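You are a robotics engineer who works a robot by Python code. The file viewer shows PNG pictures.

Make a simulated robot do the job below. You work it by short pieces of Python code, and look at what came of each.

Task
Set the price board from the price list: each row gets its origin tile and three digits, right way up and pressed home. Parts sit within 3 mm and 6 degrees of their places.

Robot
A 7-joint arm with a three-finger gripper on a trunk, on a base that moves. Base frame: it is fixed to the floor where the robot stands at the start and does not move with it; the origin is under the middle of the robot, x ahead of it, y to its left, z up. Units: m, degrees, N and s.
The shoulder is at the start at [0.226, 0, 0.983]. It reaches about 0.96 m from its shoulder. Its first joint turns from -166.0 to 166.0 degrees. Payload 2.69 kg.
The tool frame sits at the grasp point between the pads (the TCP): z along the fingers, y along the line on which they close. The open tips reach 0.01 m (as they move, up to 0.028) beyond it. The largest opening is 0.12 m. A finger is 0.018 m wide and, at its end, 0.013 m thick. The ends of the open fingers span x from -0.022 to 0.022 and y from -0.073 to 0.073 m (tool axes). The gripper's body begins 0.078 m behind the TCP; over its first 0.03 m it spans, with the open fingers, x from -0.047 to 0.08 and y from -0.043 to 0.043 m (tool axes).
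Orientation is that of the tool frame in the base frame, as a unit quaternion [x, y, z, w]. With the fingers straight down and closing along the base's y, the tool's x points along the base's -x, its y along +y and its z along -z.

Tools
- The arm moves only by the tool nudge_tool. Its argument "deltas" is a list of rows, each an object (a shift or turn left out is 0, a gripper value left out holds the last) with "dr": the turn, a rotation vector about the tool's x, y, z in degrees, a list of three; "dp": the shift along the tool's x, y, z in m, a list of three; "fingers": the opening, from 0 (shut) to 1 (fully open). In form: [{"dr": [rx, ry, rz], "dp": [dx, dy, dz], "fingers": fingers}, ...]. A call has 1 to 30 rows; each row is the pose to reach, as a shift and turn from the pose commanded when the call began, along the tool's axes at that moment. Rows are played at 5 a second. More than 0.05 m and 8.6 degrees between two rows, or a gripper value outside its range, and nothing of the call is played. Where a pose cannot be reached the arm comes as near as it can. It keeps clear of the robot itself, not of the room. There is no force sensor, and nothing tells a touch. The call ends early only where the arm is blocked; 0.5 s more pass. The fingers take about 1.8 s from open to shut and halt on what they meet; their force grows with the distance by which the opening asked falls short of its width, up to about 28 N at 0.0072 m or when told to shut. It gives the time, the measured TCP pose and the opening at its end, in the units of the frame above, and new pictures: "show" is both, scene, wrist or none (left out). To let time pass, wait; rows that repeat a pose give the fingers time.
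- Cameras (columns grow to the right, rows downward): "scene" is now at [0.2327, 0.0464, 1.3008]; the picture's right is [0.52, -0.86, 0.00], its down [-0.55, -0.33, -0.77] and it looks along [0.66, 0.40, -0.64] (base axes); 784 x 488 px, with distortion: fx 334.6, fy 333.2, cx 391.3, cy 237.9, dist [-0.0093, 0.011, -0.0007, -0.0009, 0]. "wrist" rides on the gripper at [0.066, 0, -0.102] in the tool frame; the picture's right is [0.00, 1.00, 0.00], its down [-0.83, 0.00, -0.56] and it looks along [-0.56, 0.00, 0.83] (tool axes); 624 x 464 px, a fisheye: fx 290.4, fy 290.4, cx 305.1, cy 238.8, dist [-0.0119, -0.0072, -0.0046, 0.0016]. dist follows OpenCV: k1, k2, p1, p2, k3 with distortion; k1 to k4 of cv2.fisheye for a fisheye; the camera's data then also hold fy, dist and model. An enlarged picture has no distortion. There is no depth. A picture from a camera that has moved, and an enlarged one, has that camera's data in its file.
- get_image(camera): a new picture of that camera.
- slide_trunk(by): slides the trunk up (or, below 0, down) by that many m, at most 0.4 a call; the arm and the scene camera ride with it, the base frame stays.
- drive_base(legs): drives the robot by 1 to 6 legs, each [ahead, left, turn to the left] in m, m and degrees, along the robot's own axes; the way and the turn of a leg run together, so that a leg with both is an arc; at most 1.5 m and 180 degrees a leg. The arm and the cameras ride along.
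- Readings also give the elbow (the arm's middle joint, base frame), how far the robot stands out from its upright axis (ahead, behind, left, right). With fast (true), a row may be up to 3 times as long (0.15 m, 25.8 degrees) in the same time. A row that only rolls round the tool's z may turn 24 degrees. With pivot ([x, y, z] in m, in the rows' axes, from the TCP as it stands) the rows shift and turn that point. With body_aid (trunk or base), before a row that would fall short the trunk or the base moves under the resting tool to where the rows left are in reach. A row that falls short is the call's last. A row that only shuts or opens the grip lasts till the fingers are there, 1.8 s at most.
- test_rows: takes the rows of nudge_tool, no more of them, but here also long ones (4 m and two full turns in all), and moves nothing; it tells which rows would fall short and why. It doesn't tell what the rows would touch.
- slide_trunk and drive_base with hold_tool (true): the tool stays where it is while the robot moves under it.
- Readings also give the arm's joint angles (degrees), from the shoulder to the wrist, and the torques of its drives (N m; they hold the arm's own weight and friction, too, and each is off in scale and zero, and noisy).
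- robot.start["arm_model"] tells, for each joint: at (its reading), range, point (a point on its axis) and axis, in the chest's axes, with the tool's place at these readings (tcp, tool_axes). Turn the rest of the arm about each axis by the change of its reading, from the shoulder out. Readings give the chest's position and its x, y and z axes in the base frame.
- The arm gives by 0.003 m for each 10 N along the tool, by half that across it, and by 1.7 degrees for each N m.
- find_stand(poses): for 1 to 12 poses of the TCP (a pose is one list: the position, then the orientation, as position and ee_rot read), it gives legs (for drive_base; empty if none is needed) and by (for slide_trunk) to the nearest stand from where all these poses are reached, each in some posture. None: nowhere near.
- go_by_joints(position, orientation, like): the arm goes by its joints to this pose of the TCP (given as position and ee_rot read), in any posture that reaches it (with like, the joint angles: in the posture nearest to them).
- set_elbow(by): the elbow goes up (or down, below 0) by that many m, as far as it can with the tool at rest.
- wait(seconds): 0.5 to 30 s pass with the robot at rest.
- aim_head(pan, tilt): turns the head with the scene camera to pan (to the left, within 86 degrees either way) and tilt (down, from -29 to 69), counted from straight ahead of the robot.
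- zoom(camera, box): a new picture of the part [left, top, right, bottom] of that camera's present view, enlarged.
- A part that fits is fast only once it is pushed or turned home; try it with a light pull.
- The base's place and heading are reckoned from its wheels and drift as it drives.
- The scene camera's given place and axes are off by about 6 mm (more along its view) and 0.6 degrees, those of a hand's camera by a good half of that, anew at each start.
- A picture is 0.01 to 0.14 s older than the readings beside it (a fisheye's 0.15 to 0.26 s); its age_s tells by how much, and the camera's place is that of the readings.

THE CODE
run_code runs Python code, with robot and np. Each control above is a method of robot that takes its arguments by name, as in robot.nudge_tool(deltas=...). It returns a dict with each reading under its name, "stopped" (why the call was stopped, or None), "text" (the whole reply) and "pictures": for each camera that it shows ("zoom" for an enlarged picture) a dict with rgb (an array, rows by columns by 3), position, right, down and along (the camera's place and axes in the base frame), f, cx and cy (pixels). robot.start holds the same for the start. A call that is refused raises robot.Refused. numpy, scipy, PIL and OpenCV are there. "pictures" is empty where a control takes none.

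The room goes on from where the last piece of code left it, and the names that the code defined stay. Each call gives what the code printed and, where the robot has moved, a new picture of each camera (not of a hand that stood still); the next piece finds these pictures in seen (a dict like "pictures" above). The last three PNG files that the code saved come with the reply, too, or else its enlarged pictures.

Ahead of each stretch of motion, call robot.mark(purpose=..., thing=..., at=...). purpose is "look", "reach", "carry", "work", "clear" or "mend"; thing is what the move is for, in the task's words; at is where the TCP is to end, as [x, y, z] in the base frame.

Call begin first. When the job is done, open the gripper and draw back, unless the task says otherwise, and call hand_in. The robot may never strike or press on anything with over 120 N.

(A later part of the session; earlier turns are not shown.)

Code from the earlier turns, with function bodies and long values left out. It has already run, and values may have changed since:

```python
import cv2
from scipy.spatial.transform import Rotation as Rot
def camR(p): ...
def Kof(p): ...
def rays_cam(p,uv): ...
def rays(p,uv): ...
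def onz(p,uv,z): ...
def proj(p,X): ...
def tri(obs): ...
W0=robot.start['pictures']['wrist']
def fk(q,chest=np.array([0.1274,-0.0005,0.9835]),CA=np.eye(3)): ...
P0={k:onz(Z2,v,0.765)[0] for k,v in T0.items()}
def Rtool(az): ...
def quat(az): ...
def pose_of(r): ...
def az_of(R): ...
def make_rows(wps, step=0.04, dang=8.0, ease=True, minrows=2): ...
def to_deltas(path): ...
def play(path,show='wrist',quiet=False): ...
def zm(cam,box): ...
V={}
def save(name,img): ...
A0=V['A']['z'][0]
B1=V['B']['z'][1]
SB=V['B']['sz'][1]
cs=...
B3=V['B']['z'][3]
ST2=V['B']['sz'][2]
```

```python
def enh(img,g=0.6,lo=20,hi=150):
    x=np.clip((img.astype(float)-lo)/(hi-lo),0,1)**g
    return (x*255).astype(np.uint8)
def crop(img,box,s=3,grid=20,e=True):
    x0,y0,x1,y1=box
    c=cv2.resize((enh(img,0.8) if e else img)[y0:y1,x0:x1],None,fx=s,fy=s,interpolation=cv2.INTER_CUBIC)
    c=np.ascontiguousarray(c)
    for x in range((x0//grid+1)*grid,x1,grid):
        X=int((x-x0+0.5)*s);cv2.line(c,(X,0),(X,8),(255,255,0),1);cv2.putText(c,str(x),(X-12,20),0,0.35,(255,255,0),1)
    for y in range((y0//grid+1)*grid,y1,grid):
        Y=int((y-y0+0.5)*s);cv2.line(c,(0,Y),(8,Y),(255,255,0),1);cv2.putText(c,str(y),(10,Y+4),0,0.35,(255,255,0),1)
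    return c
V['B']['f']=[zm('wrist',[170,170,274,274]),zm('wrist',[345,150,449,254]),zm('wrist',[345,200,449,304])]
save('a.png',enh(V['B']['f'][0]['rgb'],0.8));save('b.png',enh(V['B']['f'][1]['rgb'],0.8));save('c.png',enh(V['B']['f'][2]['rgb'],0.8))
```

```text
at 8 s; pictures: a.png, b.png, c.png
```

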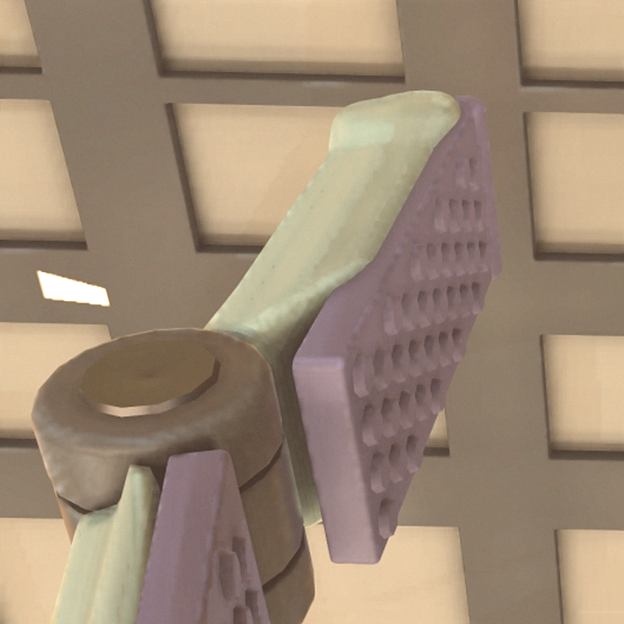

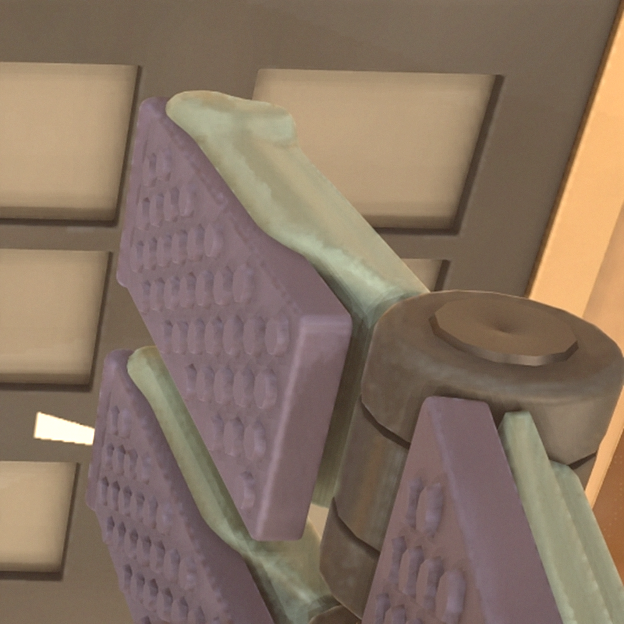

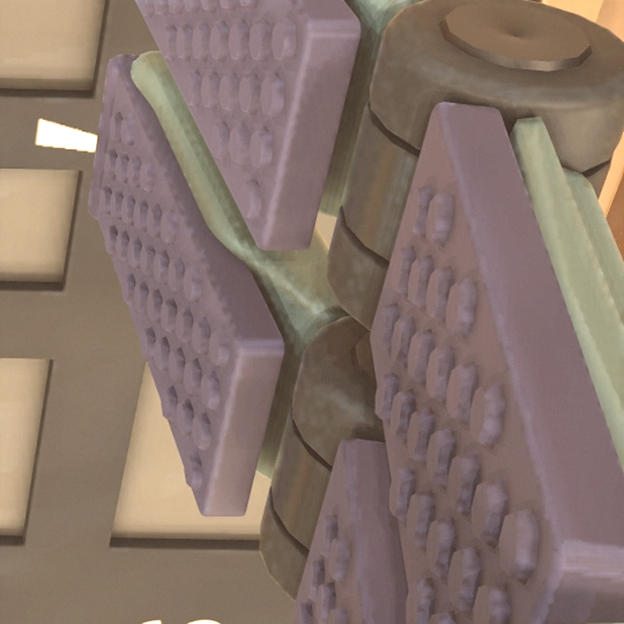

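```python
from scipy.optimize import least_squares
# nominal mount from the readings
def mount_of(v):
    p,R=pose_of(v['r']);c=v['w'];return R.T@(c['position']-p),R.T@camR(c)
for v in ({'r':robot.start,'w':W0},V['A'],V['B']):
    t,R=mount_of(v);print(t,R.T.round(4).tolist())
a=np.arcsin(0.556)
MR0=np.array([[0,1,0],[-np.cos(a),0,-np.sin(a)],[-np.sin(a),0,np.cos(a)]]).T
Mt0=np.array([0.066,0,-0.102])
def pin(z,C): return np.c_[z['f']*C[:,0]/C[:,2]+z['cx'],z['f']*C[:,1]/C[:,2]+z['cy']]
F=V['B']['f'];Az=V['A']['z']
FO=[(F[0],0,-1,0,[(483,96),(501,273),(345,364),(378,563)]),(F[1],0,1,1,[(141,98),(116,281),(301,321),(255,541)]),(F[2],0,1,-1,[(108,55),(88,213),(237,346),(203,516)]),
(Az[2],1,-1,0,[(492,133),(521,234),(305,322),(360,438)]),(Az[3],1,1,1,[(108,135),(79,229),(283,272),(226,388)]),(Az[3],1,1,-1,[(68,265),(45,341),(203,438),(165,520)])]
def fres(m,g):
    # m: mount correction (mm, deg); g: tip z at 60, tip z at 120, pad length, half width, offset x, dy
    MR=Rot.from_rotvec(m[3:6],degrees=True).as_matrix()@MR0;Mt=Mt0+m[:3]/1000
    out=[]
    for z,k,s,o,uv in FO:
        zt=g[k];y=s*((30.0,60.0)[k]+g[5]);x=o*g[4]
        X=np.array([[x+g[3],y,zt],[x-g[3],y,zt],[x+g[3],y,zt-g[2]],[x-g[3],y,zt-g[2]]])/1000
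        out.append((pin(z,(X-Mt)@MR)-np.array(uv)).ravel()*1000/z['f'])
    return np.concatenate(out)
def rr(x): return np.r_[fres(x[:6],x[6:])/1.5,x[:3]/3,x[3:6]/0.35,(x[7]-10)/0.5,(x[9]-9)/0.3,(x[10]-13)/0.3,x[11]/0.5]
s=least_squares(rr,np.r_[np.zeros(6),25,10,40,9,13,0],loss='soft_l1');print(s.x,np.sqrt(np.diag(np.linalg.inv(s.jac.T@s.jac))));print(fres(s.x[:6],s.x[6:]).round(1).reshape(-1,8))
```

```text
[ 0.0655  0.0019 -0.1025] [[0.0035, 1.0, 0.0022], [-0.8323, 0.0041, -0.5542], [-0.5542, 0.0001, 0.8323]]
[ 0.066   0.0004 -0.1016] [[0.004, 1.0, 0.0012], [-0.8319, 0.004, -0.5548], [-0.5548, 0.0013, 0.832]]
[ 0.0643  0.0009 -0.1009] [[0.0048, 1.0, -0.0032], [-0.8314, 0.0022, -0.5557], [-0.5557, 0.0053, 0.8313]]
[-4.4027 -1.9226 -8.9298  0.0416  1.5695 -0.6066 27.3785 10.08   48.7807  8.7628 12.9346  1.4123] [0.5517 0.5315 1.0849 0.202  0.2614 0.138  0.5935 0.5093 0.5177 0.0972 0.1168 0.3167]
[[-6.9  4.2 -7.4 -3.2  0.8 -0.6  1.4  3.1]
 [ 3.4  4.6  4.2 -1.6 -4.7 -1.4 -4.8  0.2]
 [ 4.6  2.7  4.3 -4.1 -1.7 -0.3 -3.5  3.8]
 [-2.7  0.3 -7.4 -2.3  4.2 -3.1  1.4  4.7]
 [-4.5  1.  -0.4 -4.   0.6 -0.2  2.1  1.5]
 [-0.6 -0.1  1.8 -3.2  2.4 -1.5 -2.8  6.1]]
at 8 s; pictures: none, as the robot has not moved
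```

```python
def mount(m): return Mt0+np.array(m[:3])/1000,Rot.from_rotvec(m[3:6],degrees=True).as_matrix()@MR0
def fres(m,g):
    Mt,MR=mount(m);out=[]
    for z,k,s,o,uv in FO:
        zt=g[k];y=s*((30.0,60.0)[k]+g[5]);yb=y+s*g[6];x=o*g[4];hb=g[3]+g[7]
        X=np.array([[x+g[3],y,zt],[x-g[3],y,zt],[x+hb,yb,zt-g[2]],[x-hb,yb,zt-g[2]]])/1000
        out.append((pin(z,(X-Mt)@MR)-np.array(uv)).ravel()*1000/z['f'])
    return np.concatenate(out)
def gpri(g): return np.r_[(g[1]-10)/0.5,(g[3]-9)/0.5,(g[4]-13)/0.3,g[5]/0.5,g[6]/2,g[7]/0.5]
def rr(x): return np.r_[fres(x[:6],x[6:])/1.5,x[:3]/3,x[3:6]/0.35,gpri(x[6:])]
s=least_squares(rr,np.r_[np.zeros(6),25,10,40,9,13,0,0,0],loss='soft_l1');print(s.x,np.sqrt(np.diag(np.linalg.inv(s.jac.T@s.jac))));print(fres(s.x[:6],s.x[6:]).round(1).reshape(-1,8))
MF=s.x.copy()
save('a.png',enh(Az[2]['rgb'],0.8));save('b.png',enh(Az[3]['rgb'],0.8))
```

```text
[-2.7333 -1.3686 -4.7201  0.2824  0.2154 -0.4624 26.7317 10.071  45.8732  9.0448 12.8995 -0.1701  1.6776 -0.4629] [0.4769 0.38   0.7942 0.1245 0.2308 0.1049 0.5468 0.5064 0.3704 0.087  0.081  0.1958 0.1642 0.1104]
[[-0.4  1.7  0.1 -0.7 -2.3  0.7 -0.5  0.2]
 [ 0.3 -0.3 -0.  -0.1 -0.8  0.8 -1.6 -1.3]
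 [ 0.8  1.1 -0.1 -1.6  0.6 -0.2 -1.4 -0. ]
 [-0.4 -0.1 -2.3  1.8  4.2 -1.8  2.6 -0.2]
 [-1.3 -1.7 -0.6 -0.3  4.3  3.9  4.4  0.2]
 [-0.4  0.  -0.3  0.8  2.5 -1.8 -3.2  0.5]]
at 8 s; pictures: a.png, b.png
```

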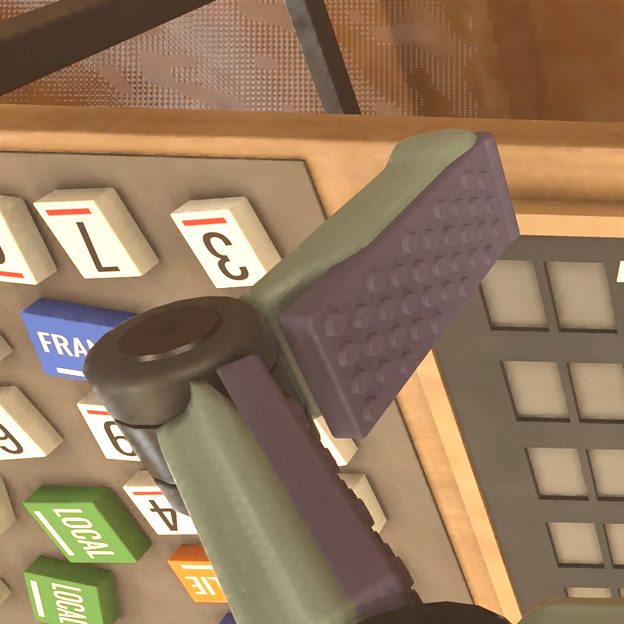

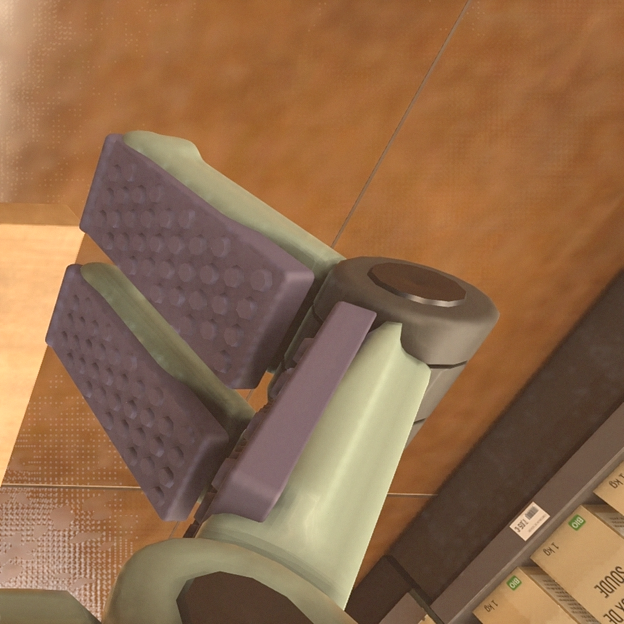

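```python
from scipy.ndimage import map_coordinates,gaussian_filter1d
CAL={'m':MF[:6].copy()}
def tcp_prior(v):
    p,R=pose_of(v['r']);c=v['w']
    R2=camR(c)@MR0.T;U,_,Vt=np.linalg.svd(R2);R2=U@Vt
    Rm=Rot.from_matrix([R,R2]).mean().as_matrix()
    return (p+np.array(c['position'])-R2@Mt0)/2,Rm
def campose(v,d=None,m=None):
    if 'T0' not in v: v['T0']=tcp_prior(v)
    d=v.get('d',np.zeros(6)) if d is None else d
    Mt,MR=mount(CAL['m'] if m is None else m)
    p=v['T0'][0]+d[:3]/1000;R=Rot.from_rotvec(d[3:],degrees=True).as_matrix()@v['T0'][1]
    return p+R@Mt,R@MR,p,R
def Rz(a): a=np.radians(a);return np.array([[np.cos(a),-np.sin(a),0],[np.sin(a),np.cos(a),0],[0,0,1.]])
# board: x0,y0,z0 (mm), yaw, pitch, vo, v1, v3, height, digit width, origin width, depth
BD=np.array([824,621,765,-1,66,113,49,-36,45,31,59,5.])
def pocket(b,row,col):
    v=(b[5],b[6],0,b[7])[col];u=(2-row)*b[4]
    return (b[:3]+Rz(b[3])@np.array([u,v,0]))/1000,b[3],b[8]/2000,(b[10] if col==0 else b[9])/2000
SIDES=[(1,0),(-1,0),(0,1),(0,-1)]
def rect_edge(c,R,hu,hv,side,dz):
    su,sv=SIDES[side]
    if su: E=np.array([[su*hu,-hv,dz],[su*hu,hv,dz]])
    else: E=np.array([[-hu,sv*hv,dz],[hu,sv*hv,dz]])
    return c+E@R.T
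def pk_edge(b,key):
    row,col,side,lev=key;c,a,hu,hv=pocket(b,row,col)
    return rect_edge(c,Rz(a),hu,hv,side,-b[11]/1000 if lev else 0)
def hits(o,X,boxes):
    h=np.zeros(len(X),bool)
    for c,R,hs in boxes:
        oo=(o-c)@R;dd=(X-o)@R;dd=np.where(np.abs(dd)<1e-9,1e-9,dd)
        t1=(-hs-oo)/dd;t2=(hs-oo)/dd
        tn=np.minimum(t1,t2).max(1);tf=np.maximum(t1,t2).min(1)
        h|=(tn<tf)&(tn<1)&(tf>0)
    return h
def tipz(g): return np.interp(g,[0,0.03,0.045,0.06,0.12],[0.027,0.028,0.0277,0.0267,0.010])
def finger_boxes(p,R,g):
    zt=tipz(g);B=[]
    for s,x in((-1,0),(1,0.013),(1,-0.013)):
        B.append((p+R@np.array([x,s*(g/2+0.007),zt-0.025]),R,np.array([0.0102,0.0082,0.026])))
        B.append((p+R@np.array([x,s*(g/2+0.013),zt-0.058]),R,np.array([0.012,0.013,0.014])))
        B.append((p+R@np.array([x,s*(g/2+0.008),zt-0.085]),R,np.array([0.012,0.016,0.025])))
    B.append((p+R@np.array([0,0,-0.1]),R,np.array([0.046,0.05,0.026])))
    return B
def edge_pts(z,C,CR,E,inside,pol,rng,boxes,n=8,chan=None,minstr=1.0,frac=(0.12,0.88),sig=1.0):
    ts=np.linspace(frac[0],frac[1],n);X=E[0]+np.outer(ts,E[1]-E[0])
    Cc=(X-C)@CR
    if Cc[:,2].min()<0.02: return None
    uv=pin(z,Cc);H,W=z['rgb'].shape[:2]
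    ok=(uv[:,0]>rng+4)&(uv[:,0]<W-rng-5)&(uv[:,1]>rng+4)&(uv[:,1]<H-rng-5)
    if boxes: ok&=~hits(C,X,boxes)
    if not ok.any(): return None
    t=uv[-1]-uv[0];t/=np.linalg.norm(t);nn=np.array([-t[1],t[0]])
    if (pin(z,((inside-C)@CR)[None])[0]-uv[0])@nn<0: nn=-nn
    uv=uv[ok];ss=np.arange(-rng-3,rng+3.01,0.5);ks=np.arange(-3,3.1,1.5)
    Pp=uv[:,None,None,:]+ss[None,:,None,None]*nn+ks[None,None,:,None]*t
    if 'fl' not in z: z['fl']=z['rgb'].astype(np.float32)
    pr=np.stack([map_coordinates(z['fl'][...,k],[Pp[...,1],Pp[...,0]],order=1,mode='nearest').mean(2) for k in range(3)],-1)
    g=gaussian_filter1d(pr,sig*2,axis=1,order=1)*2
    if pol==0: G=np.linalg.norm(g,axis=2)/np.sqrt(3)
    else: G=pol*(g@(np.ones(3)/3 if chan is None else np.array(chan)))
    G[:,:5]=-1e3;G[:,-5:]=-1e3
    out=[]
    for i in range(len(uv)):
        j=G[i].argmax()
        if G[i,j]<minstr or j<=5 or j>=len(ss)-6: continue
        a,b_,c=G[i,j-1:j+2];o=0.5*(a-c)/(a-2*b_+c-1e-9)
        out.append(uv[i]+(ss[j]+o*0.5)*nn)
    return np.array(out) if out else None
def line_res(z,C,CR,E,pts):
    uv=pin(z,(E-C)@CR);t=uv[1]-uv[0];t/=np.linalg.norm(t)
    return (pts-uv[0])@np.array([-t[1],t[0]])
def board_obs(v,b,rng_mm,extra=(),skip=(),zs=None):
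    C,CR,p,R=campose(v);boxes=finger_boxes(p,R,v['r']['finger_gap'])+list(extra);O=[]
    for z in (zs if zs is not None else v['z']):
        for row in range(5):
            for col in range(4):
                if (row,col) in skip: continue
                c,a,hu,hv=pocket(b,row,col);loc=(C-c)@Rz(a)
                cz=((c-C)@CR)
                if cz[2]<0.03: continue
                uvc=pin(z,cz[None])[0];sc=z['f']/cz[2]
                if min(uvc)<-0.04*sc or max(uvc)>z['rgb'].shape[1]+0.04*sc: continue
                rng=max(2.5,rng_mm/1000*sc)
                for side,(su,sv) in enumerate(SIDES):
                    vis=(su*loc[0]+sv*loc[1]-(hu if su else hv))/loc[2]
                    if vis>0.01: keys=[(0,1)]
                    elif vis<-0.12: keys=[(1,1)]+([(0,-1)] if rng_mm<1.0 else [])
                    elif vis<-0.04: keys=[(1,1)]
                    else: keys=[]
                    for lev,pol in keys:
                        key=(row,col,side,lev)
                        pts=edge_pts(z,C,CR,pk_edge(b,key),c,pol,rng,boxes,minstr=2.0 if pol>0 else 1.2)
                        if pts is not None and len(pts)>=2: O.append((z,key,pts))
    return O
def draw_board(v,z,b):
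    C,CR,p,R=campose(v);im=enh(z['rgb'],0.8).copy()
    for row in range(5):
        for col in range(4):
            for side in range(4):
                Cc=(pk_edge(b,(row,col,side,0))-C)@CR
                if Cc[:,2].min()<0.02: continue
                uv=(pin(z,Cc)*16).astype(int)
                if np.abs(uv).max()<1e6: cv2.line(im,tuple(uv[0].tolist()),tuple(uv[1].tolist()),(0,255,255),1,cv2.LINE_AA,4)
    return im
def cray(v,z,uv):
    C,CR,_,_=campose(v);uv=np.array(uv,float).reshape(-1,2)
    d=np.c_[(uv[:,0]-z['cx'])/z['f'],(uv[:,1]-z['cy'])/z['f'],np.ones(len(uv))]@CR.T
    return C,d/np.linalg.norm(d,axis=1)[:,None]
def conz(v,z,uv,h):
    C,d=cray(v,z,uv);return C+d*((h-C[2])/d[:,2])[:,None]
def ctri(obs):
    A=np.zeros((3,3));b=np.zeros(3);L=[]
    for v,z,uv in obs:
        C,d=cray(v,z,uv);d=d[0];M=np.eye(3)-np.outer(d,d);A+=M;b+=M@C;L.append((C,d))
    X=np.linalg.solve(A,b);return X,np.array([np.linalg.norm(np.cross(X-C,d)) for C,d in L])
for a_,b_,s_ in cs: print(ctri([(V['A'],A0,a_),(V['B'],B1,b_)]))
print(conz(V['B'],B1,[(152,65),(320,69),(316,178),(160,174),(397,72),(161,192),(173,335),(181,460),(190,584)],0.767))
```

```text
(array([0.7406, 0.7068, 0.7707]), array([0.0008, 0.0008]))
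(array([0.7413, 0.7654, 0.7709]), array([0.001, 0.001]))
(array([0.7859, 0.7647, 0.77  ]), array([0.0005, 0.0005]))
(array([0.7849, 0.7062, 0.7693]), array([0.0004, 0.0004]))
[[0.8494 0.5713 0.767 ]
 [0.8038 0.5719 0.767 ]
 [0.8048 0.6032 0.767 ]
 [0.8499 0.6025 0.767 ]
 [0.7828 0.5725 0.767 ]
 [0.8501 0.608  0.767 ]
 [0.8504 0.6565 0.767 ]
 [0.8516 0.707  0.767 ]
 [0.8526 0.7668 0.767 ]]
at 8 s; pictures: none, as the robot has not moved
```

```python
BD=np.array([827,622.5,770,-0.8,66,113,49,-36,45,31,59,5.])
V['A']['zb']=[V['A']['z'][0]];V['B']['zb']=[V['B']['z'][i] for i in (0,1,2,6)]
for k in 'AB': V[k]['d']=np.zeros(6)
def fit_board(names,rngs=(3,1.5,0.8,0.6),verbose=True):
    global BD,MF
    for rg in rngs:
        obs={k:board_obs(V[k],BD,rg,zs=V[k]['zb'],extra=V[k].get('boxes',()),skip=V[k].get('skip',())) for k in names}
        def res(x):
            b=x[:12];m=x[12:18];out=[fres(m,x[18:26])/2.0,m[:3]/3,m[3:]/0.35,gpri(x[18:26])]
            for i,k in enumerate(names):
                d=x[26+6*i:32+6*i];out+=[d[:3]/0.5,d[3:]/0.1]
                C,CR,_,_=campose(V[k],d,m)
                for z,key,pts in obs[k]: out.append(line_res(z,C,CR,pk_edge(b,key),pts)/1.0)
            return np.concatenate(out)
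        x0=np.r_[BD,MF,np.concatenate([V[k]['d'] for k in names])]
        s=least_squares(res,x0,loss='soft_l1',x_scale=1.0)
        BD=s.x[:12].copy();MF=s.x[12:26].copy();CAL['m']=MF[:6].copy()
        for i,k in enumerate(names): V[k]['d']=s.x[26+6*i:32+6*i].copy()
    if verbose:
        sd=np.sqrt(np.diag(np.linalg.inv(s.jac.T@s.jac)))
        print('board',BD.round(2),'\n sd',sd[:12].round(2));print('mount',MF.round(2),'\n sd',sd[12:18].round(2))
        for k in names:
            C,CR,_,_=campose(V[k]);rs=np.concatenate([line_res(z,C,CR,pk_edge(BD,key),pts) for z,key,pts in obs[k]])
            print(k,V[k]['d'].round(2),len(rs),'mad px',np.median(np.abs(rs)).round(2))
fit_board(['A','B'])
save('a.png',draw_board(V['A'],A0,BD));save('b.png',draw_board(V['B'],B1,BD));save('c.png',draw_board(V['B'],V['B']['z'][0],BD))
```

```text
Traceback (most recent call last):
  File "code16", line 26, in <module>
    fit_board(['A','B'])
    ~~~~~~~~~^^^^^^^^^^^
  File "code16", line 21, in fit_board
    sd=np.sqrt(np.diag(np.linalg.inv(s.jac.T@s.jac)))
                       ~~~~~~~~~~~~~^^^^^^^^^^^^^^^
numpy.linalg.LinAlgError: Singular matrix
at 8 s; pictures: none, as the robot has not moved
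```

```python
print(BD,MF)
for k in 'AB':
    O=board_obs(V[k],BD,3,zs=V[k]['zb']);print(k,len(O))
C,CR,p,R=campose(V['B'])
key=(2,3,3,0);print(pin(B1,(pk_edge(BD,key)-C)@CR),B1['rgb'].dtype)
print(edge_pts(B1,C,CR,pk_edge(BD,key),pocket(BD,2,3)[0],1,10,[]))
save('b.png',draw_board(V['B'],B1,BD))
```

```text
[811.8272 546.6823 929.6051  -0.8849  26.8488 113.      49.0001 -14.6159  18.2546  12.6213  59.       1.4984] [-2.6073 -1.337  -4.6423  0.2868  0.154  -0.4525 26.7134 10.0707 45.8096  9.0429 12.9113 -0.1715  1.7005 -0.4453]
A 0
B 57
[[318.6978  69.1542]
 [150.8278  64.766 ]] uint8
[[298.5956  68.6125]
 [280.3998  68.0562]
 [262.1934  67.5489]
 [243.9733  67.2074]
 [225.7466  66.7646]
 [207.511   66.3014]
 [189.2662  65.8363]
 [171.0108  65.4179]]
at 8 s; pictures: b.png
```

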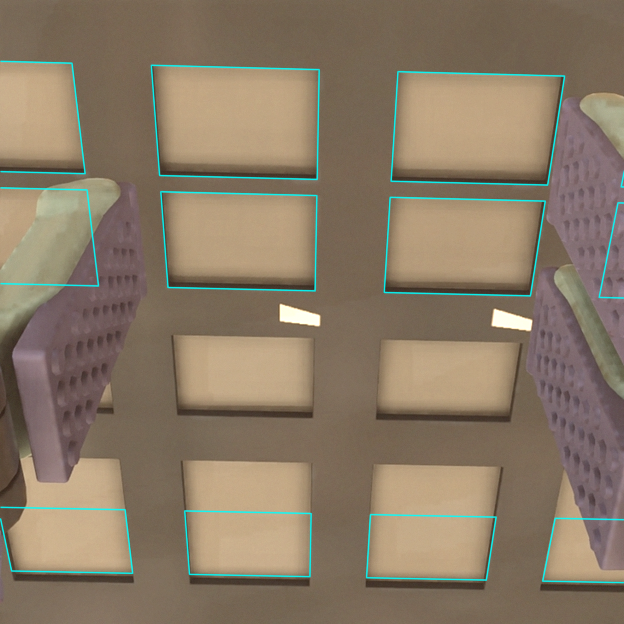

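```python
def finger_boxes(p,R,g):
    zt=tipz(g);B=[]
    for s,x in((-1,0),(1,0.013),(1,-0.013)):
        B.append((p+R@np.array([x,s*(g/2+0.007),zt-0.025]),R,np.array([0.0102,0.0082,0.026])))
        B.append((p+R@np.array([x,s*(g/2+0.014),zt-0.052]),R,np.array([0.012,0.011,0.011])))
        B.append((p+R@np.array([x,s*(g/2+0.008),zt-0.08]),R,np.array([0.011,0.014,0.025])))
    B.append((p+R@np.array([-0.05,0,-0.1]),R,np.array([0.073,0.2,0.022])))
    return B
BD=np.array([827,622.5,770,-0.8,66,113,49,-36,45,31,59,5.])
for k in 'AB': V[k]['d']=np.zeros(6)
fit_board(['A','B'])
save('a.png',draw_board(V['A'],A0,BD));save('b.png',draw_board(V['B'],B1,BD));save('c.png',draw_board(V['B'],V['B']['z'][0],BD))
```

```text
board [827.53 621.75 771.    -1.05  65.8  111.06  47.71 -35.81  44.75  30.86  57.56   3.69] 
 sd [0.58 0.74 1.56 0.11 0.15 0.26 0.11 0.08 0.11 0.07 0.17 0.05]
mount [-2.82 -1.28 -4.78  0.28  0.27 -0.4  26.73 10.07 45.91  9.04 12.89 -0.16  1.66 -0.46] 
 sd [0.32 0.23 0.74 0.07 0.07 0.08]
A [-0.18 -0.53  1.08  0.03  0.02 -0.04] 740 mad px 0.18
B [ 0.18  0.53 -1.08  0.    0.03 -0.09] 859 mad px 0.21
at 8 s; pictures: a.png, b.png, c.png
```

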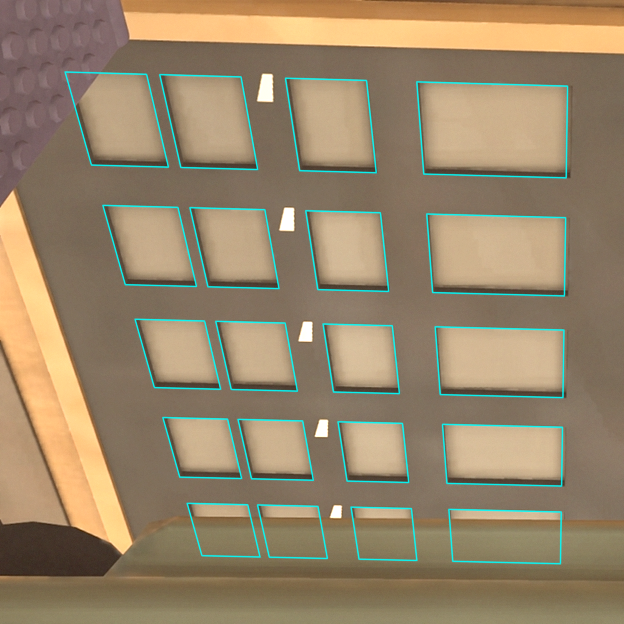

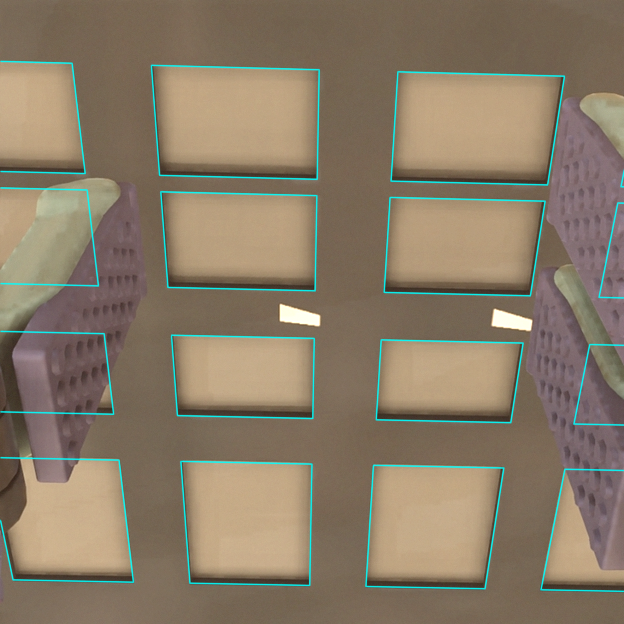

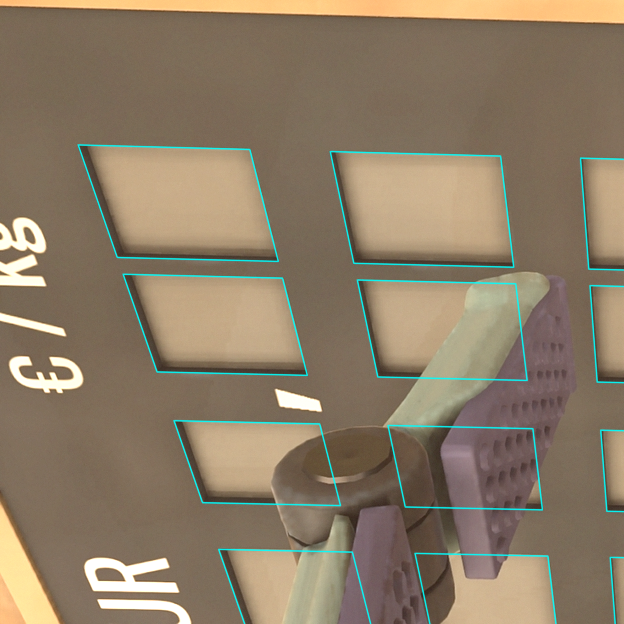

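```python
def spose(z,d):
    R=camR(z);U,_,Vt=np.linalg.svd(R);R=U@Vt
    return np.array(z['position'])+R@d[:3]/1000,R@Rot.from_rotvec(d[3:],degrees=True).as_matrix()
def pk_corner(row,col,su,sv):
    c,a,hu,hv=pocket(BD,row,col);return c+Rz(a)@np.array([su*hu,sv*hv,0])
SC=[((3,0,-1,-1),(321,343)),((3,0,-1,1),(213,341)),((3,0,1,1),(238,278)),((3,0,1,-1),(335,281)),((4,3,-1,-1),(529,455)),((4,3,1,-1),(540,382)),((4,0,-1,1),(170,443)),((0,0,1,1),(329,65)),((0,0,-1,-1),(396,110)),((2,3,1,-1),(567,206)),((2,3,-1,-1),(559,261)),((0,1,1,1),(433,68))]
X=np.array([pk_corner(*k) for k,_ in SC]);U=np.array([u for _,u in SC],float)
def rs(d):
    C,CR=spose(SB,d);return np.r_[(pin(SB,(X-C)@CR)-U).ravel()/0.8,d[:3]/6,d[3:]/0.6]
s=least_squares(rs,np.zeros(6));SD=s.x;print(SD,s.fun[:24].round(1))
def sonz(z,uv,h):
    C,CR=spose(z,SD);uv=np.array(uv,float).reshape(-1,2)
    d=np.c_[(uv[:,0]-z['cx'])/z['f'],(uv[:,1]-z['cy'])/z['f'],np.ones(len(uv))]@CR.T
    return C+d*((h-C[2])/d[:,2])[:,None]
def sray(z,uv):
    C,CR=spose(z,SD);d=CR@np.array([(uv[0]-z['cx'])/z['f'],(uv[1]-z['cy'])/z['f'],1]);return C,d/np.linalg.norm(d)
def ltri(L):
    A=sum(np.eye(3)-np.outer(d,d) for C,d in L);b=sum((np.eye(3)-np.outer(d,d))@C for C,d in L)
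    X=np.linalg.solve(A,b);return X,np.array([np.linalg.norm(np.cross(X-C,d)) for C,d in L])
for b_,s_ in [((73,127),(233,148)),((106,318),(192,148)),((304,318),(193,192)),((289,125),(235,192))]:
    C,d=cray(V['B'],B3,b_);print(ltri([(C,d[0]),sray(ST2,s_)]))
save('a.png',V['B']['z'][4]['rgb']);save('b.png',V['A']['z'][1]['rgb']);save('c.png',V['B']['z'][5]['rgb'])
```

```text
[-6.5944 11.469   2.8419  0.4094  0.4322 -0.7524] [-8.5  0.1  2.3 -1.3  3.5 -0.   0.3 -0.1  0.7  0.7  0.8  0.3  1.5  1.1  1.3  0.5 -3.1 -1.3  0.3  0.4  0.1 -0.7  0.3  0.5]
(array([0.8827, 0.4324, 0.7756]), array([0.0002, 0.0002]))
(array([0.8821, 0.4626, 0.7757]), array([0.0008, 0.0008]))
(array([0.8391, 0.4623, 0.7746]), array([0.001, 0.001]))
(array([0.8392, 0.4324, 0.7752]), array([0.0004, 0.0004]))
at 8 s; pictures: a.png, b.png, c.png
```

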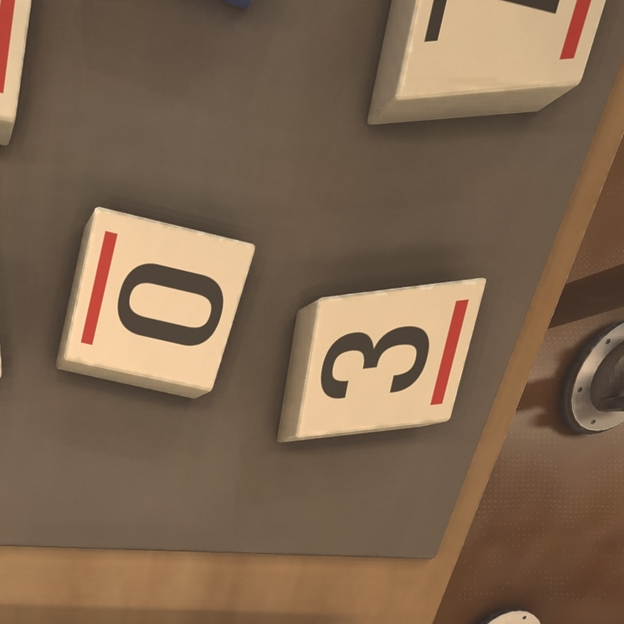

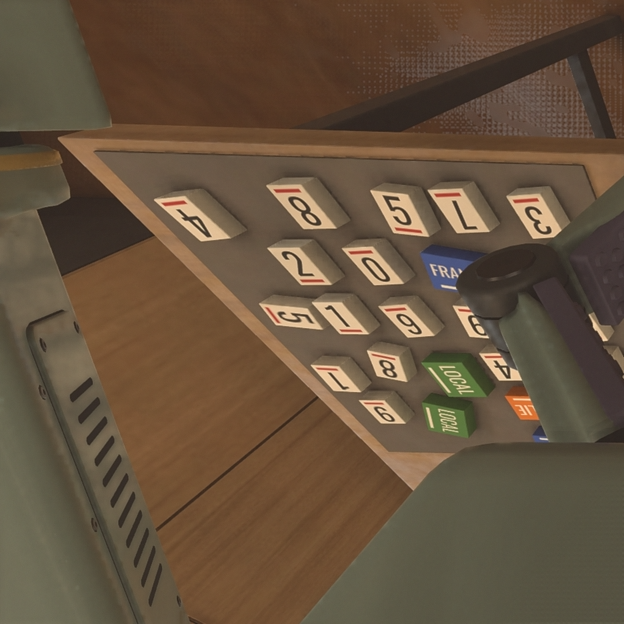

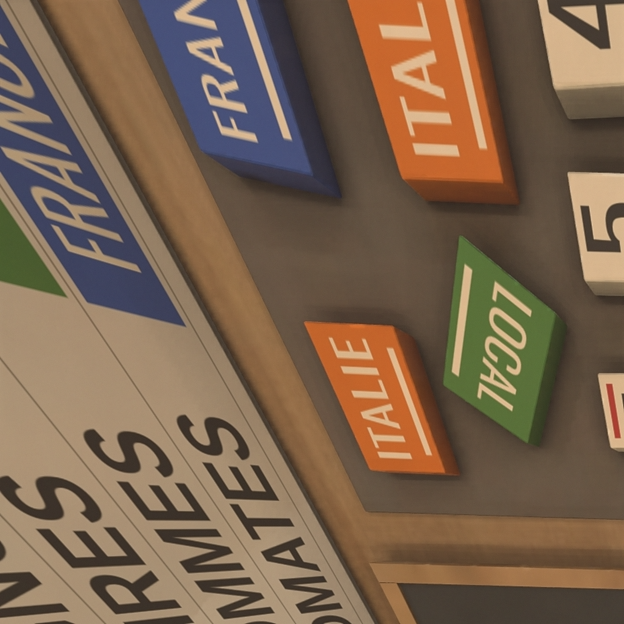

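```python
keep=[1,2,3,4,5,6,7,9,10,11];X=X[keep];U=U[keep]
SD=least_squares(rs,np.zeros(6)).x;print(SD)
TD={'h':44.0,'wd':30.0,'wo':56.5,'th':12.0,'zt':775.0}
ini={'ITa':(211,45,0),'FRa':(330,42,0),'LOa':(240,102,150),'ITb':(337,106,0),'LOb':(437,154,90),'LOc':(479,88,65),'FRb':(360,315,172),'2a':(213,171,180),'5a':(293,173,0),'4a':(360,174,5),'6a':(216,237,190),'3a':(292,243,0),'9a':(367,245,-3),'0a':(225,317,172),'3b':(211,412,8),'7a':(318,421,3),'5c':(404,416,180),'6b':(466,249,8),'8a':(526,176,-20),'9b':(564,102,0),'1a':(609,155,0),'0b':(476,334,5)}
TL={k:np.r_[sonz(ST2,v[:2],0.775)[0][:2]*1000,v[2]] for k,v in ini.items()}
ks=list(ini);Aa=np.c_[np.array([P0[k][:2] for k in ks]),np.ones(len(ks))];Mm=np.linalg.lstsq(Aa,np.array([TL[k][:2] for k in ks]),rcond=None)[0]
for k,a_ in [('1b',185),('5b',80),('2b',180),('8b',5),('4b',10)]: TL[k]=np.r_[np.r_[P0[k][:2],1]@Mm,a_]
def isO(k): return k[0].isalpha()
def tdims(k,td=None):
    td=TD if td is None else td
    return td['h']/2000,(td['wo'] if isO(k) else td['wd'])/2000,td['th']/1000
def tframe(k,t=None,td=None):
    t=TL[k] if t is None else t;td=TD if td is None else td
    return np.array([t[0],t[1],t[3] if len(t)>3 else td['zt']])/1000,Rz(t[2])
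def tbox(k):
    c,R=tframe(k);hu,hv,th=tdims(k);return (c-np.array([0,0,th/2]),R,np.array([hu,hv,th/2]))
def box_keys(C,c,R,hu,hv,th,bottom=True):
    loc=(C-c)@R;keys=[]
    for side,(su,sv) in enumerate(SIDES):
        vis=(su*loc[0]+sv*loc[1]-(hu if su else hv))/loc[2]
        if vis<-0.01: keys.append((side,0,'sil'))
        elif vis>0.08:
            keys.append((side,0,'in'))
            if bottom: keys.append((side,1,'sil'))
    return keys
def grads(z):
    if 'gx' not in z:
        f=cv2.GaussianBlur(z['rgb'].astype(np.float32),(0,0),1.6)
        z['gx']=cv2.Sobel(f,cv2.CV_32F,1,0)/8;z['gy']=cv2.Sobel(f,cv2.CV_32F,0,1)/8
    return z['gx'],z['gy']
def coarse(views,k,span=5,dang=10,st=0.7,sa=2.0):
    hu,hv,th=tdims(k);t=TL[k];best=(-1,None)
    g=np.arange(-span,span+0.01,st);D=np.array([(a,b,0) for a in g for b in g])/1000
    for da in np.arange(-dang,dang+0.01,sa):
        tt=t.copy();tt[2]+=da;c,R=tframe(k,tt);sc=np.zeros(len(D))
        for z,C,CR,boxes in views:
            gx,gy=grads(z);H,W=gx.shape[:2]
            for side,lev,kind in box_keys(C,c,R,hu,hv,th):
                E=rect_edge(c,R,hu,hv,side,-th*lev);X=E[0]+np.outer(np.linspace(0.08,0.92,10),E[1]-E[0])
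                if ((X-C)@CR)[:,2].min()<0.02: continue
                e=pin(z,(E-C)@CR);tn=(e[1]-e[0])/np.linalg.norm(e[1]-e[0]);nn=np.array([-tn[1],tn[0]])
                if boxes: X=X[~hits(C,X,boxes)]
                if not len(X): continue
                uv=np.rint(pin(z,((D[:,None]+X[None]).reshape(-1,3)-C)@CR)).astype(int)
                ok=(uv[:,0]>=0)&(uv[:,0]<W)&(uv[:,1]>=0)&(uv[:,1]<H);uv[~ok]=0
                m=np.linalg.norm(gx[uv[:,1],uv[:,0]]*nn[0]+gy[uv[:,1],uv[:,0]]*nn[1],axis=1)*ok
                sc+=np.sqrt(np.minimum(m,30)).reshape(len(D),-1).sum(1)
        j=sc.argmax()
        if sc[j]>best[0]:
            tt[:2]+=D[j,:2]*1000;best=(sc[j],tt)
    return best[1]
def box_obs(z,C,CR,c,R,hu,hv,th,rng_mm,boxes,bottom=True,n=10):
    O=[];cz=(c-C)@CR
    if cz[2]<0.03: return O
    rng=max(2.0,rng_mm/1000*z['f']/cz[2]);loc=(C-c)@R
    for side,lev,kind in box_keys(C,c,R,hu,hv,th,bottom):
        pts=edge_pts(z,C,CR,rect_edge(c,R,hu,hv,side,-th*lev),c,0,rng,boxes,n=n,minstr=1.5)
        if pts is not None and len(pts)>=2: O.append((side,lev,kind,pts))
    return O
def draw_box(im,z,C,CR,c,R,hu,hv,th,col=(0,255,255)):
    for side,lev,kind in box_keys(C,c,R,hu,hv,th):
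        Cc=(rect_edge(c,R,hu,hv,side,-th*lev)-C)@CR
        if Cc[:,2].min()<0.02: continue
        uv=(pin(z,Cc)*16).astype(int)
        if np.abs(uv).max()<1e6: cv2.line(im,tuple(uv[0].tolist()),tuple(uv[1].tolist()),(255,0,255) if side==1 and lev==0 else col,1,cv2.LINE_AA,4)
def draw_tiles(z,C,CR,names=None):
    im=z['rgb'].copy()
    for k in (names or TL): draw_box(im,z,C,CR,*tframe(k),*tdims(k))
    return im
Cs,CRs=spose(ST2,SD)
for k in ini: TL[k]=coarse([(ST2,Cs,CRs,[])],k,span=3,dang=12)
save('a.png',draw_tiles(ST2,Cs,CRs))
C,CR,_,_=campose(V['B']);save('b.png',draw_tiles(V['B']['z'][4],C,CR));save('c.png',draw_tiles(V['B']['z'][5],C,CR))
for k in TL: print(k,TL[k].round(1))
```

```text
[-6.0039 11.9606  4.1641  0.4217  0.4033 -0.7159]
ITa [1002.7  445.5    4. ]
FRa [1007.9  343.5   -6. ]
LOa [930.7 425.9 146. ]
ITb [930.7 346.9  -2. ]
LOb [881.2 277.8  90. ]
LOc [954.7 228.2  71. ]
FRb [733.5 357.7 170. ]
2a [860.2 447.8 182. ]
5a [859.5 387.3  -2. ]
4a [859.6 338.5   1. ]
6a [797.3 447.  188. ]
3a [794.5 394.8  -4. ]
9a [793.1 342.5  -7. ]
0a [733.2 444.2 172. ]
3b [667.2 455.2   6. ]
7a [662.5 391.7   3. ]
5c [665.8 340.4 172. ]
6b [793.1 274.1   6. ]
8a [860.3 214.8 -20. ]
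9b [939.7 162.8   2. ]
1a [882.4 146.9  -4. ]
0b [723.5 283.1   3. ]
1b [790.8 212.7 185. ]
5b [787.4 163.9  80. ]
2b [722.1 216.2 180. ]
8b [659.7 262.5   5. ]
4b [672.6 160.4  10. ]
at 8 s; pictures: a.png, b.png, c.png
```

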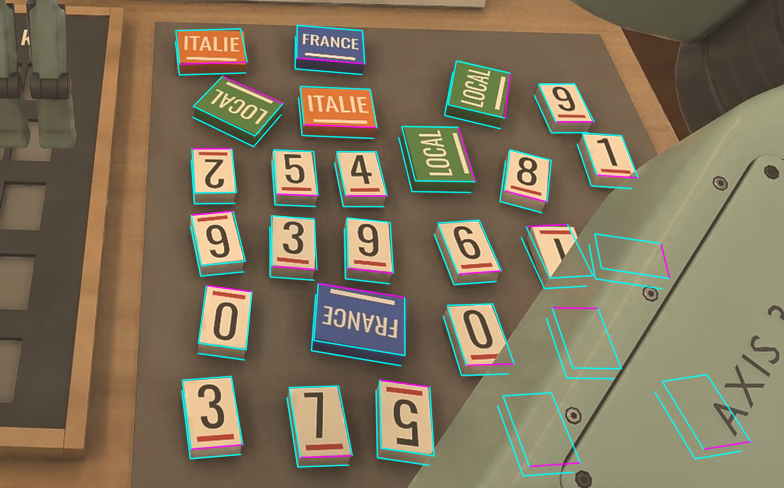

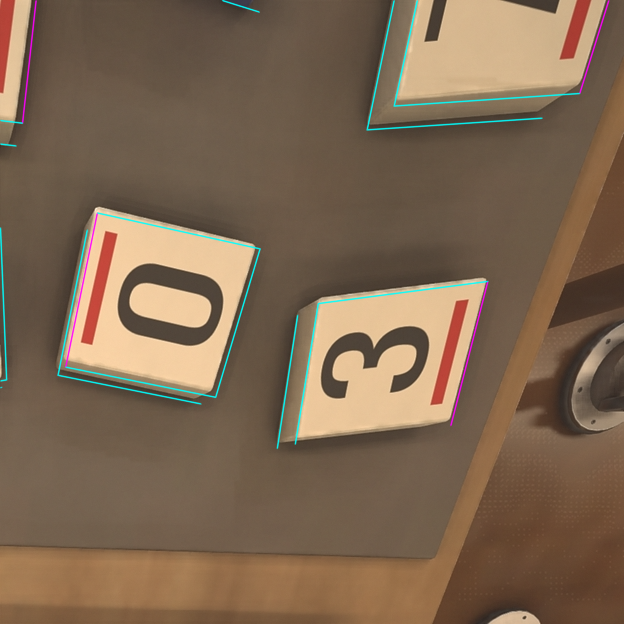

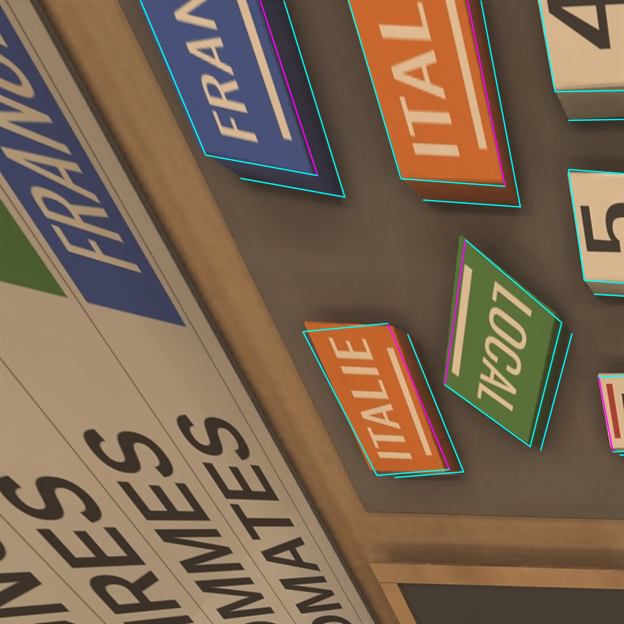

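```python
TD['ins']=0.0
def t_edge(c,R,hu,hv,th,side,lev,ins=None):
    ins=(TD['ins'] if ins is None else ins)/1000
    return rect_edge(c,R,hu-ins*lev,hv-ins*lev,side,-th*lev)
def box_obs(z,C,CR,c,R,hu,hv,th,rng_mm,boxes,bottom=True,n=10):
    O=[];cz=(c-C)@CR
    if cz[2]<0.03: return O
    rng=max(2.0,rng_mm/1000*z['f']/cz[2])
    for side,lev,kind in box_keys(C,c,R,hu,hv,th,bottom):
        pts=edge_pts(z,C,CR,t_edge(c,R,hu,hv,th,side,lev),c,0,rng,boxes,n=n,minstr=1.5)
        if pts is not None and len(pts)>=2: O.append((side,lev,kind,pts))
    return O
def wviews(name,zs=None,extra=()):
    v=V[name];C,CR,p,R=campose(v);fb=finger_boxes(p,R,v['r']['finger_gap'])+list(extra)
    return [(z,C,CR,fb) for z in (zs if zs is not None else v['z'])]
vs=wviews('B',V['B']['z'][3:6])+wviews('A',V['A']['z'][1:3])
names=[k for k in ini]
for k in ['ITa','LOa','FRa','ITb','2a','6a','0a','3b']: TL[k]=coarse(vs[:3]+[(ST2,Cs,CRs,[])],k,span=2,dang=6,st=0.5,sa=1)
keysT=['h','wd','wo','th','zt','ins']
for rg in (1.5,1.0,0.7):
    obs=[]
    for k in names:
        oth=[tbox(j) for j in TL if j!=k and np.linalg.norm(TL[j][:2]-TL[k][:2])<90]
        for vi,(z,C,CR,bx) in enumerate(vs+[(ST2,*spose(ST2,SD),[])]):
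            if vi==5 and k=='0b': continue
            for o in box_obs(z,C,CR,*tframe(k),*tdims(k),rg,bx+oth): obs.append((k,vi,o))
    def res(x):
        td=dict(zip(keysT,x[:6]));out=[];Cs,CRs=spose(ST2,x[6:12]);T=x[12:].reshape(-1,3)
        out+=[(pin(SB,(X-Cs)@CRs)-U).ravel()/0.4,x[6:9]/6,x[9:12]/0.6,((T-np.array([TL[k] for k in names]))/10).ravel()]
        for k,vi,(side,lev,kind,pts) in obs:
            z,C,CR=(vs[vi][:3] if vi<5 else (ST2,Cs,CRs))
            out.append(line_res(z,C,CR,t_edge(*tframe(k,T[names.index(k)],td),*tdims(k,td),side,lev,td['ins']),pts))
        return np.concatenate(out)
    s=least_squares(res,np.r_[[TD[k] for k in keysT],SD,np.concatenate([TL[k] for k in names])],loss='soft_l1',f_scale=0.7,max_nfev=12)
    TD.update(dict(zip(keysT,s.x[:6])));SD=s.x[6:12]
    for k,t in zip(names,s.x[12:].reshape(-1,3)): TL[k]=t.copy()
    print({k:round(v,2) for k,v in TD.items()},SD.round(2),np.median(np.abs(s.fun)))
for k in names: print(k,TL[k].round(1))
save('a.png',crop(V['B']['z'][4]['rgb'],(260,260,500,460),3,e=False));save('b.png',crop(V['B']['z'][4]['rgb'],(350,0,620,140),3,e=False));save('c.png',crop(V['B']['z'][6]['rgb'],(70,70,400,330),3))
```

```text
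{'h': np.float64(43.67), 'wd': np.float64(29.79), 'wo': np.float64(57.56), 'th': np.float64(12.98), 'zt': np.float64(774.08), 'ins': np.float64(0.12)} [-4.21  8.5   0.95  0.16  0.3  -0.74] 0.15576301116465308
{'h': np.float64(43.68), 'wd': np.float64(29.74), 'wo': np.float64(57.61), 'th': np.float64(12.79), 'zt': np.float64(774.07), 'ins': np.float64(0.01)} [-4.62  9.05  0.96  0.21  0.34 -0.75] 0.10768998098033047
{'h': np.float64(43.69), 'wd': np.float64(29.74), 'wo': np.float64(57.63), 'th': np.float64(12.81), 'zt': np.float64(774.08), 'ins': np.float64(0.01)} [-4.65  9.18  0.95  0.22  0.35 -0.75] 0.10576056157969696
ITa [1003.7  444.5   -1.3]
FRa [1009.4  342.1   -7.4]
LOa [929.8 426.  147.5]
ITb [931.7 345.4  -1. ]
LOb [882.9 275.4  90.7]
LOc [956.9 226.1  68.9]
FRb [734.5 355.6 168. ]
2a [861.3 446.7 180.7]
5a [860.3 386.7  -0.4]
4a [860.7 337.2   2.1]
6a [798.6 446.7 188.8]
3a [795.4 393.5  -6.1]
9a [794.5 341.2  -5.8]
0a [734.  442.8 171.3]
3b [667.2 453.9   5.7]
7a [662.6 390.3   3.6]
5c [666.1 338.4 173.1]
6b [793.8 272.2   6.5]
8a [861.8 212.9 -18.5]
9b [941.8 160.3   0. ]
1a [883.3 144.   -3.5]
0b [723.5 280.5   4.5]
at 8 s; pictures: a.png, b.png, c.png
```

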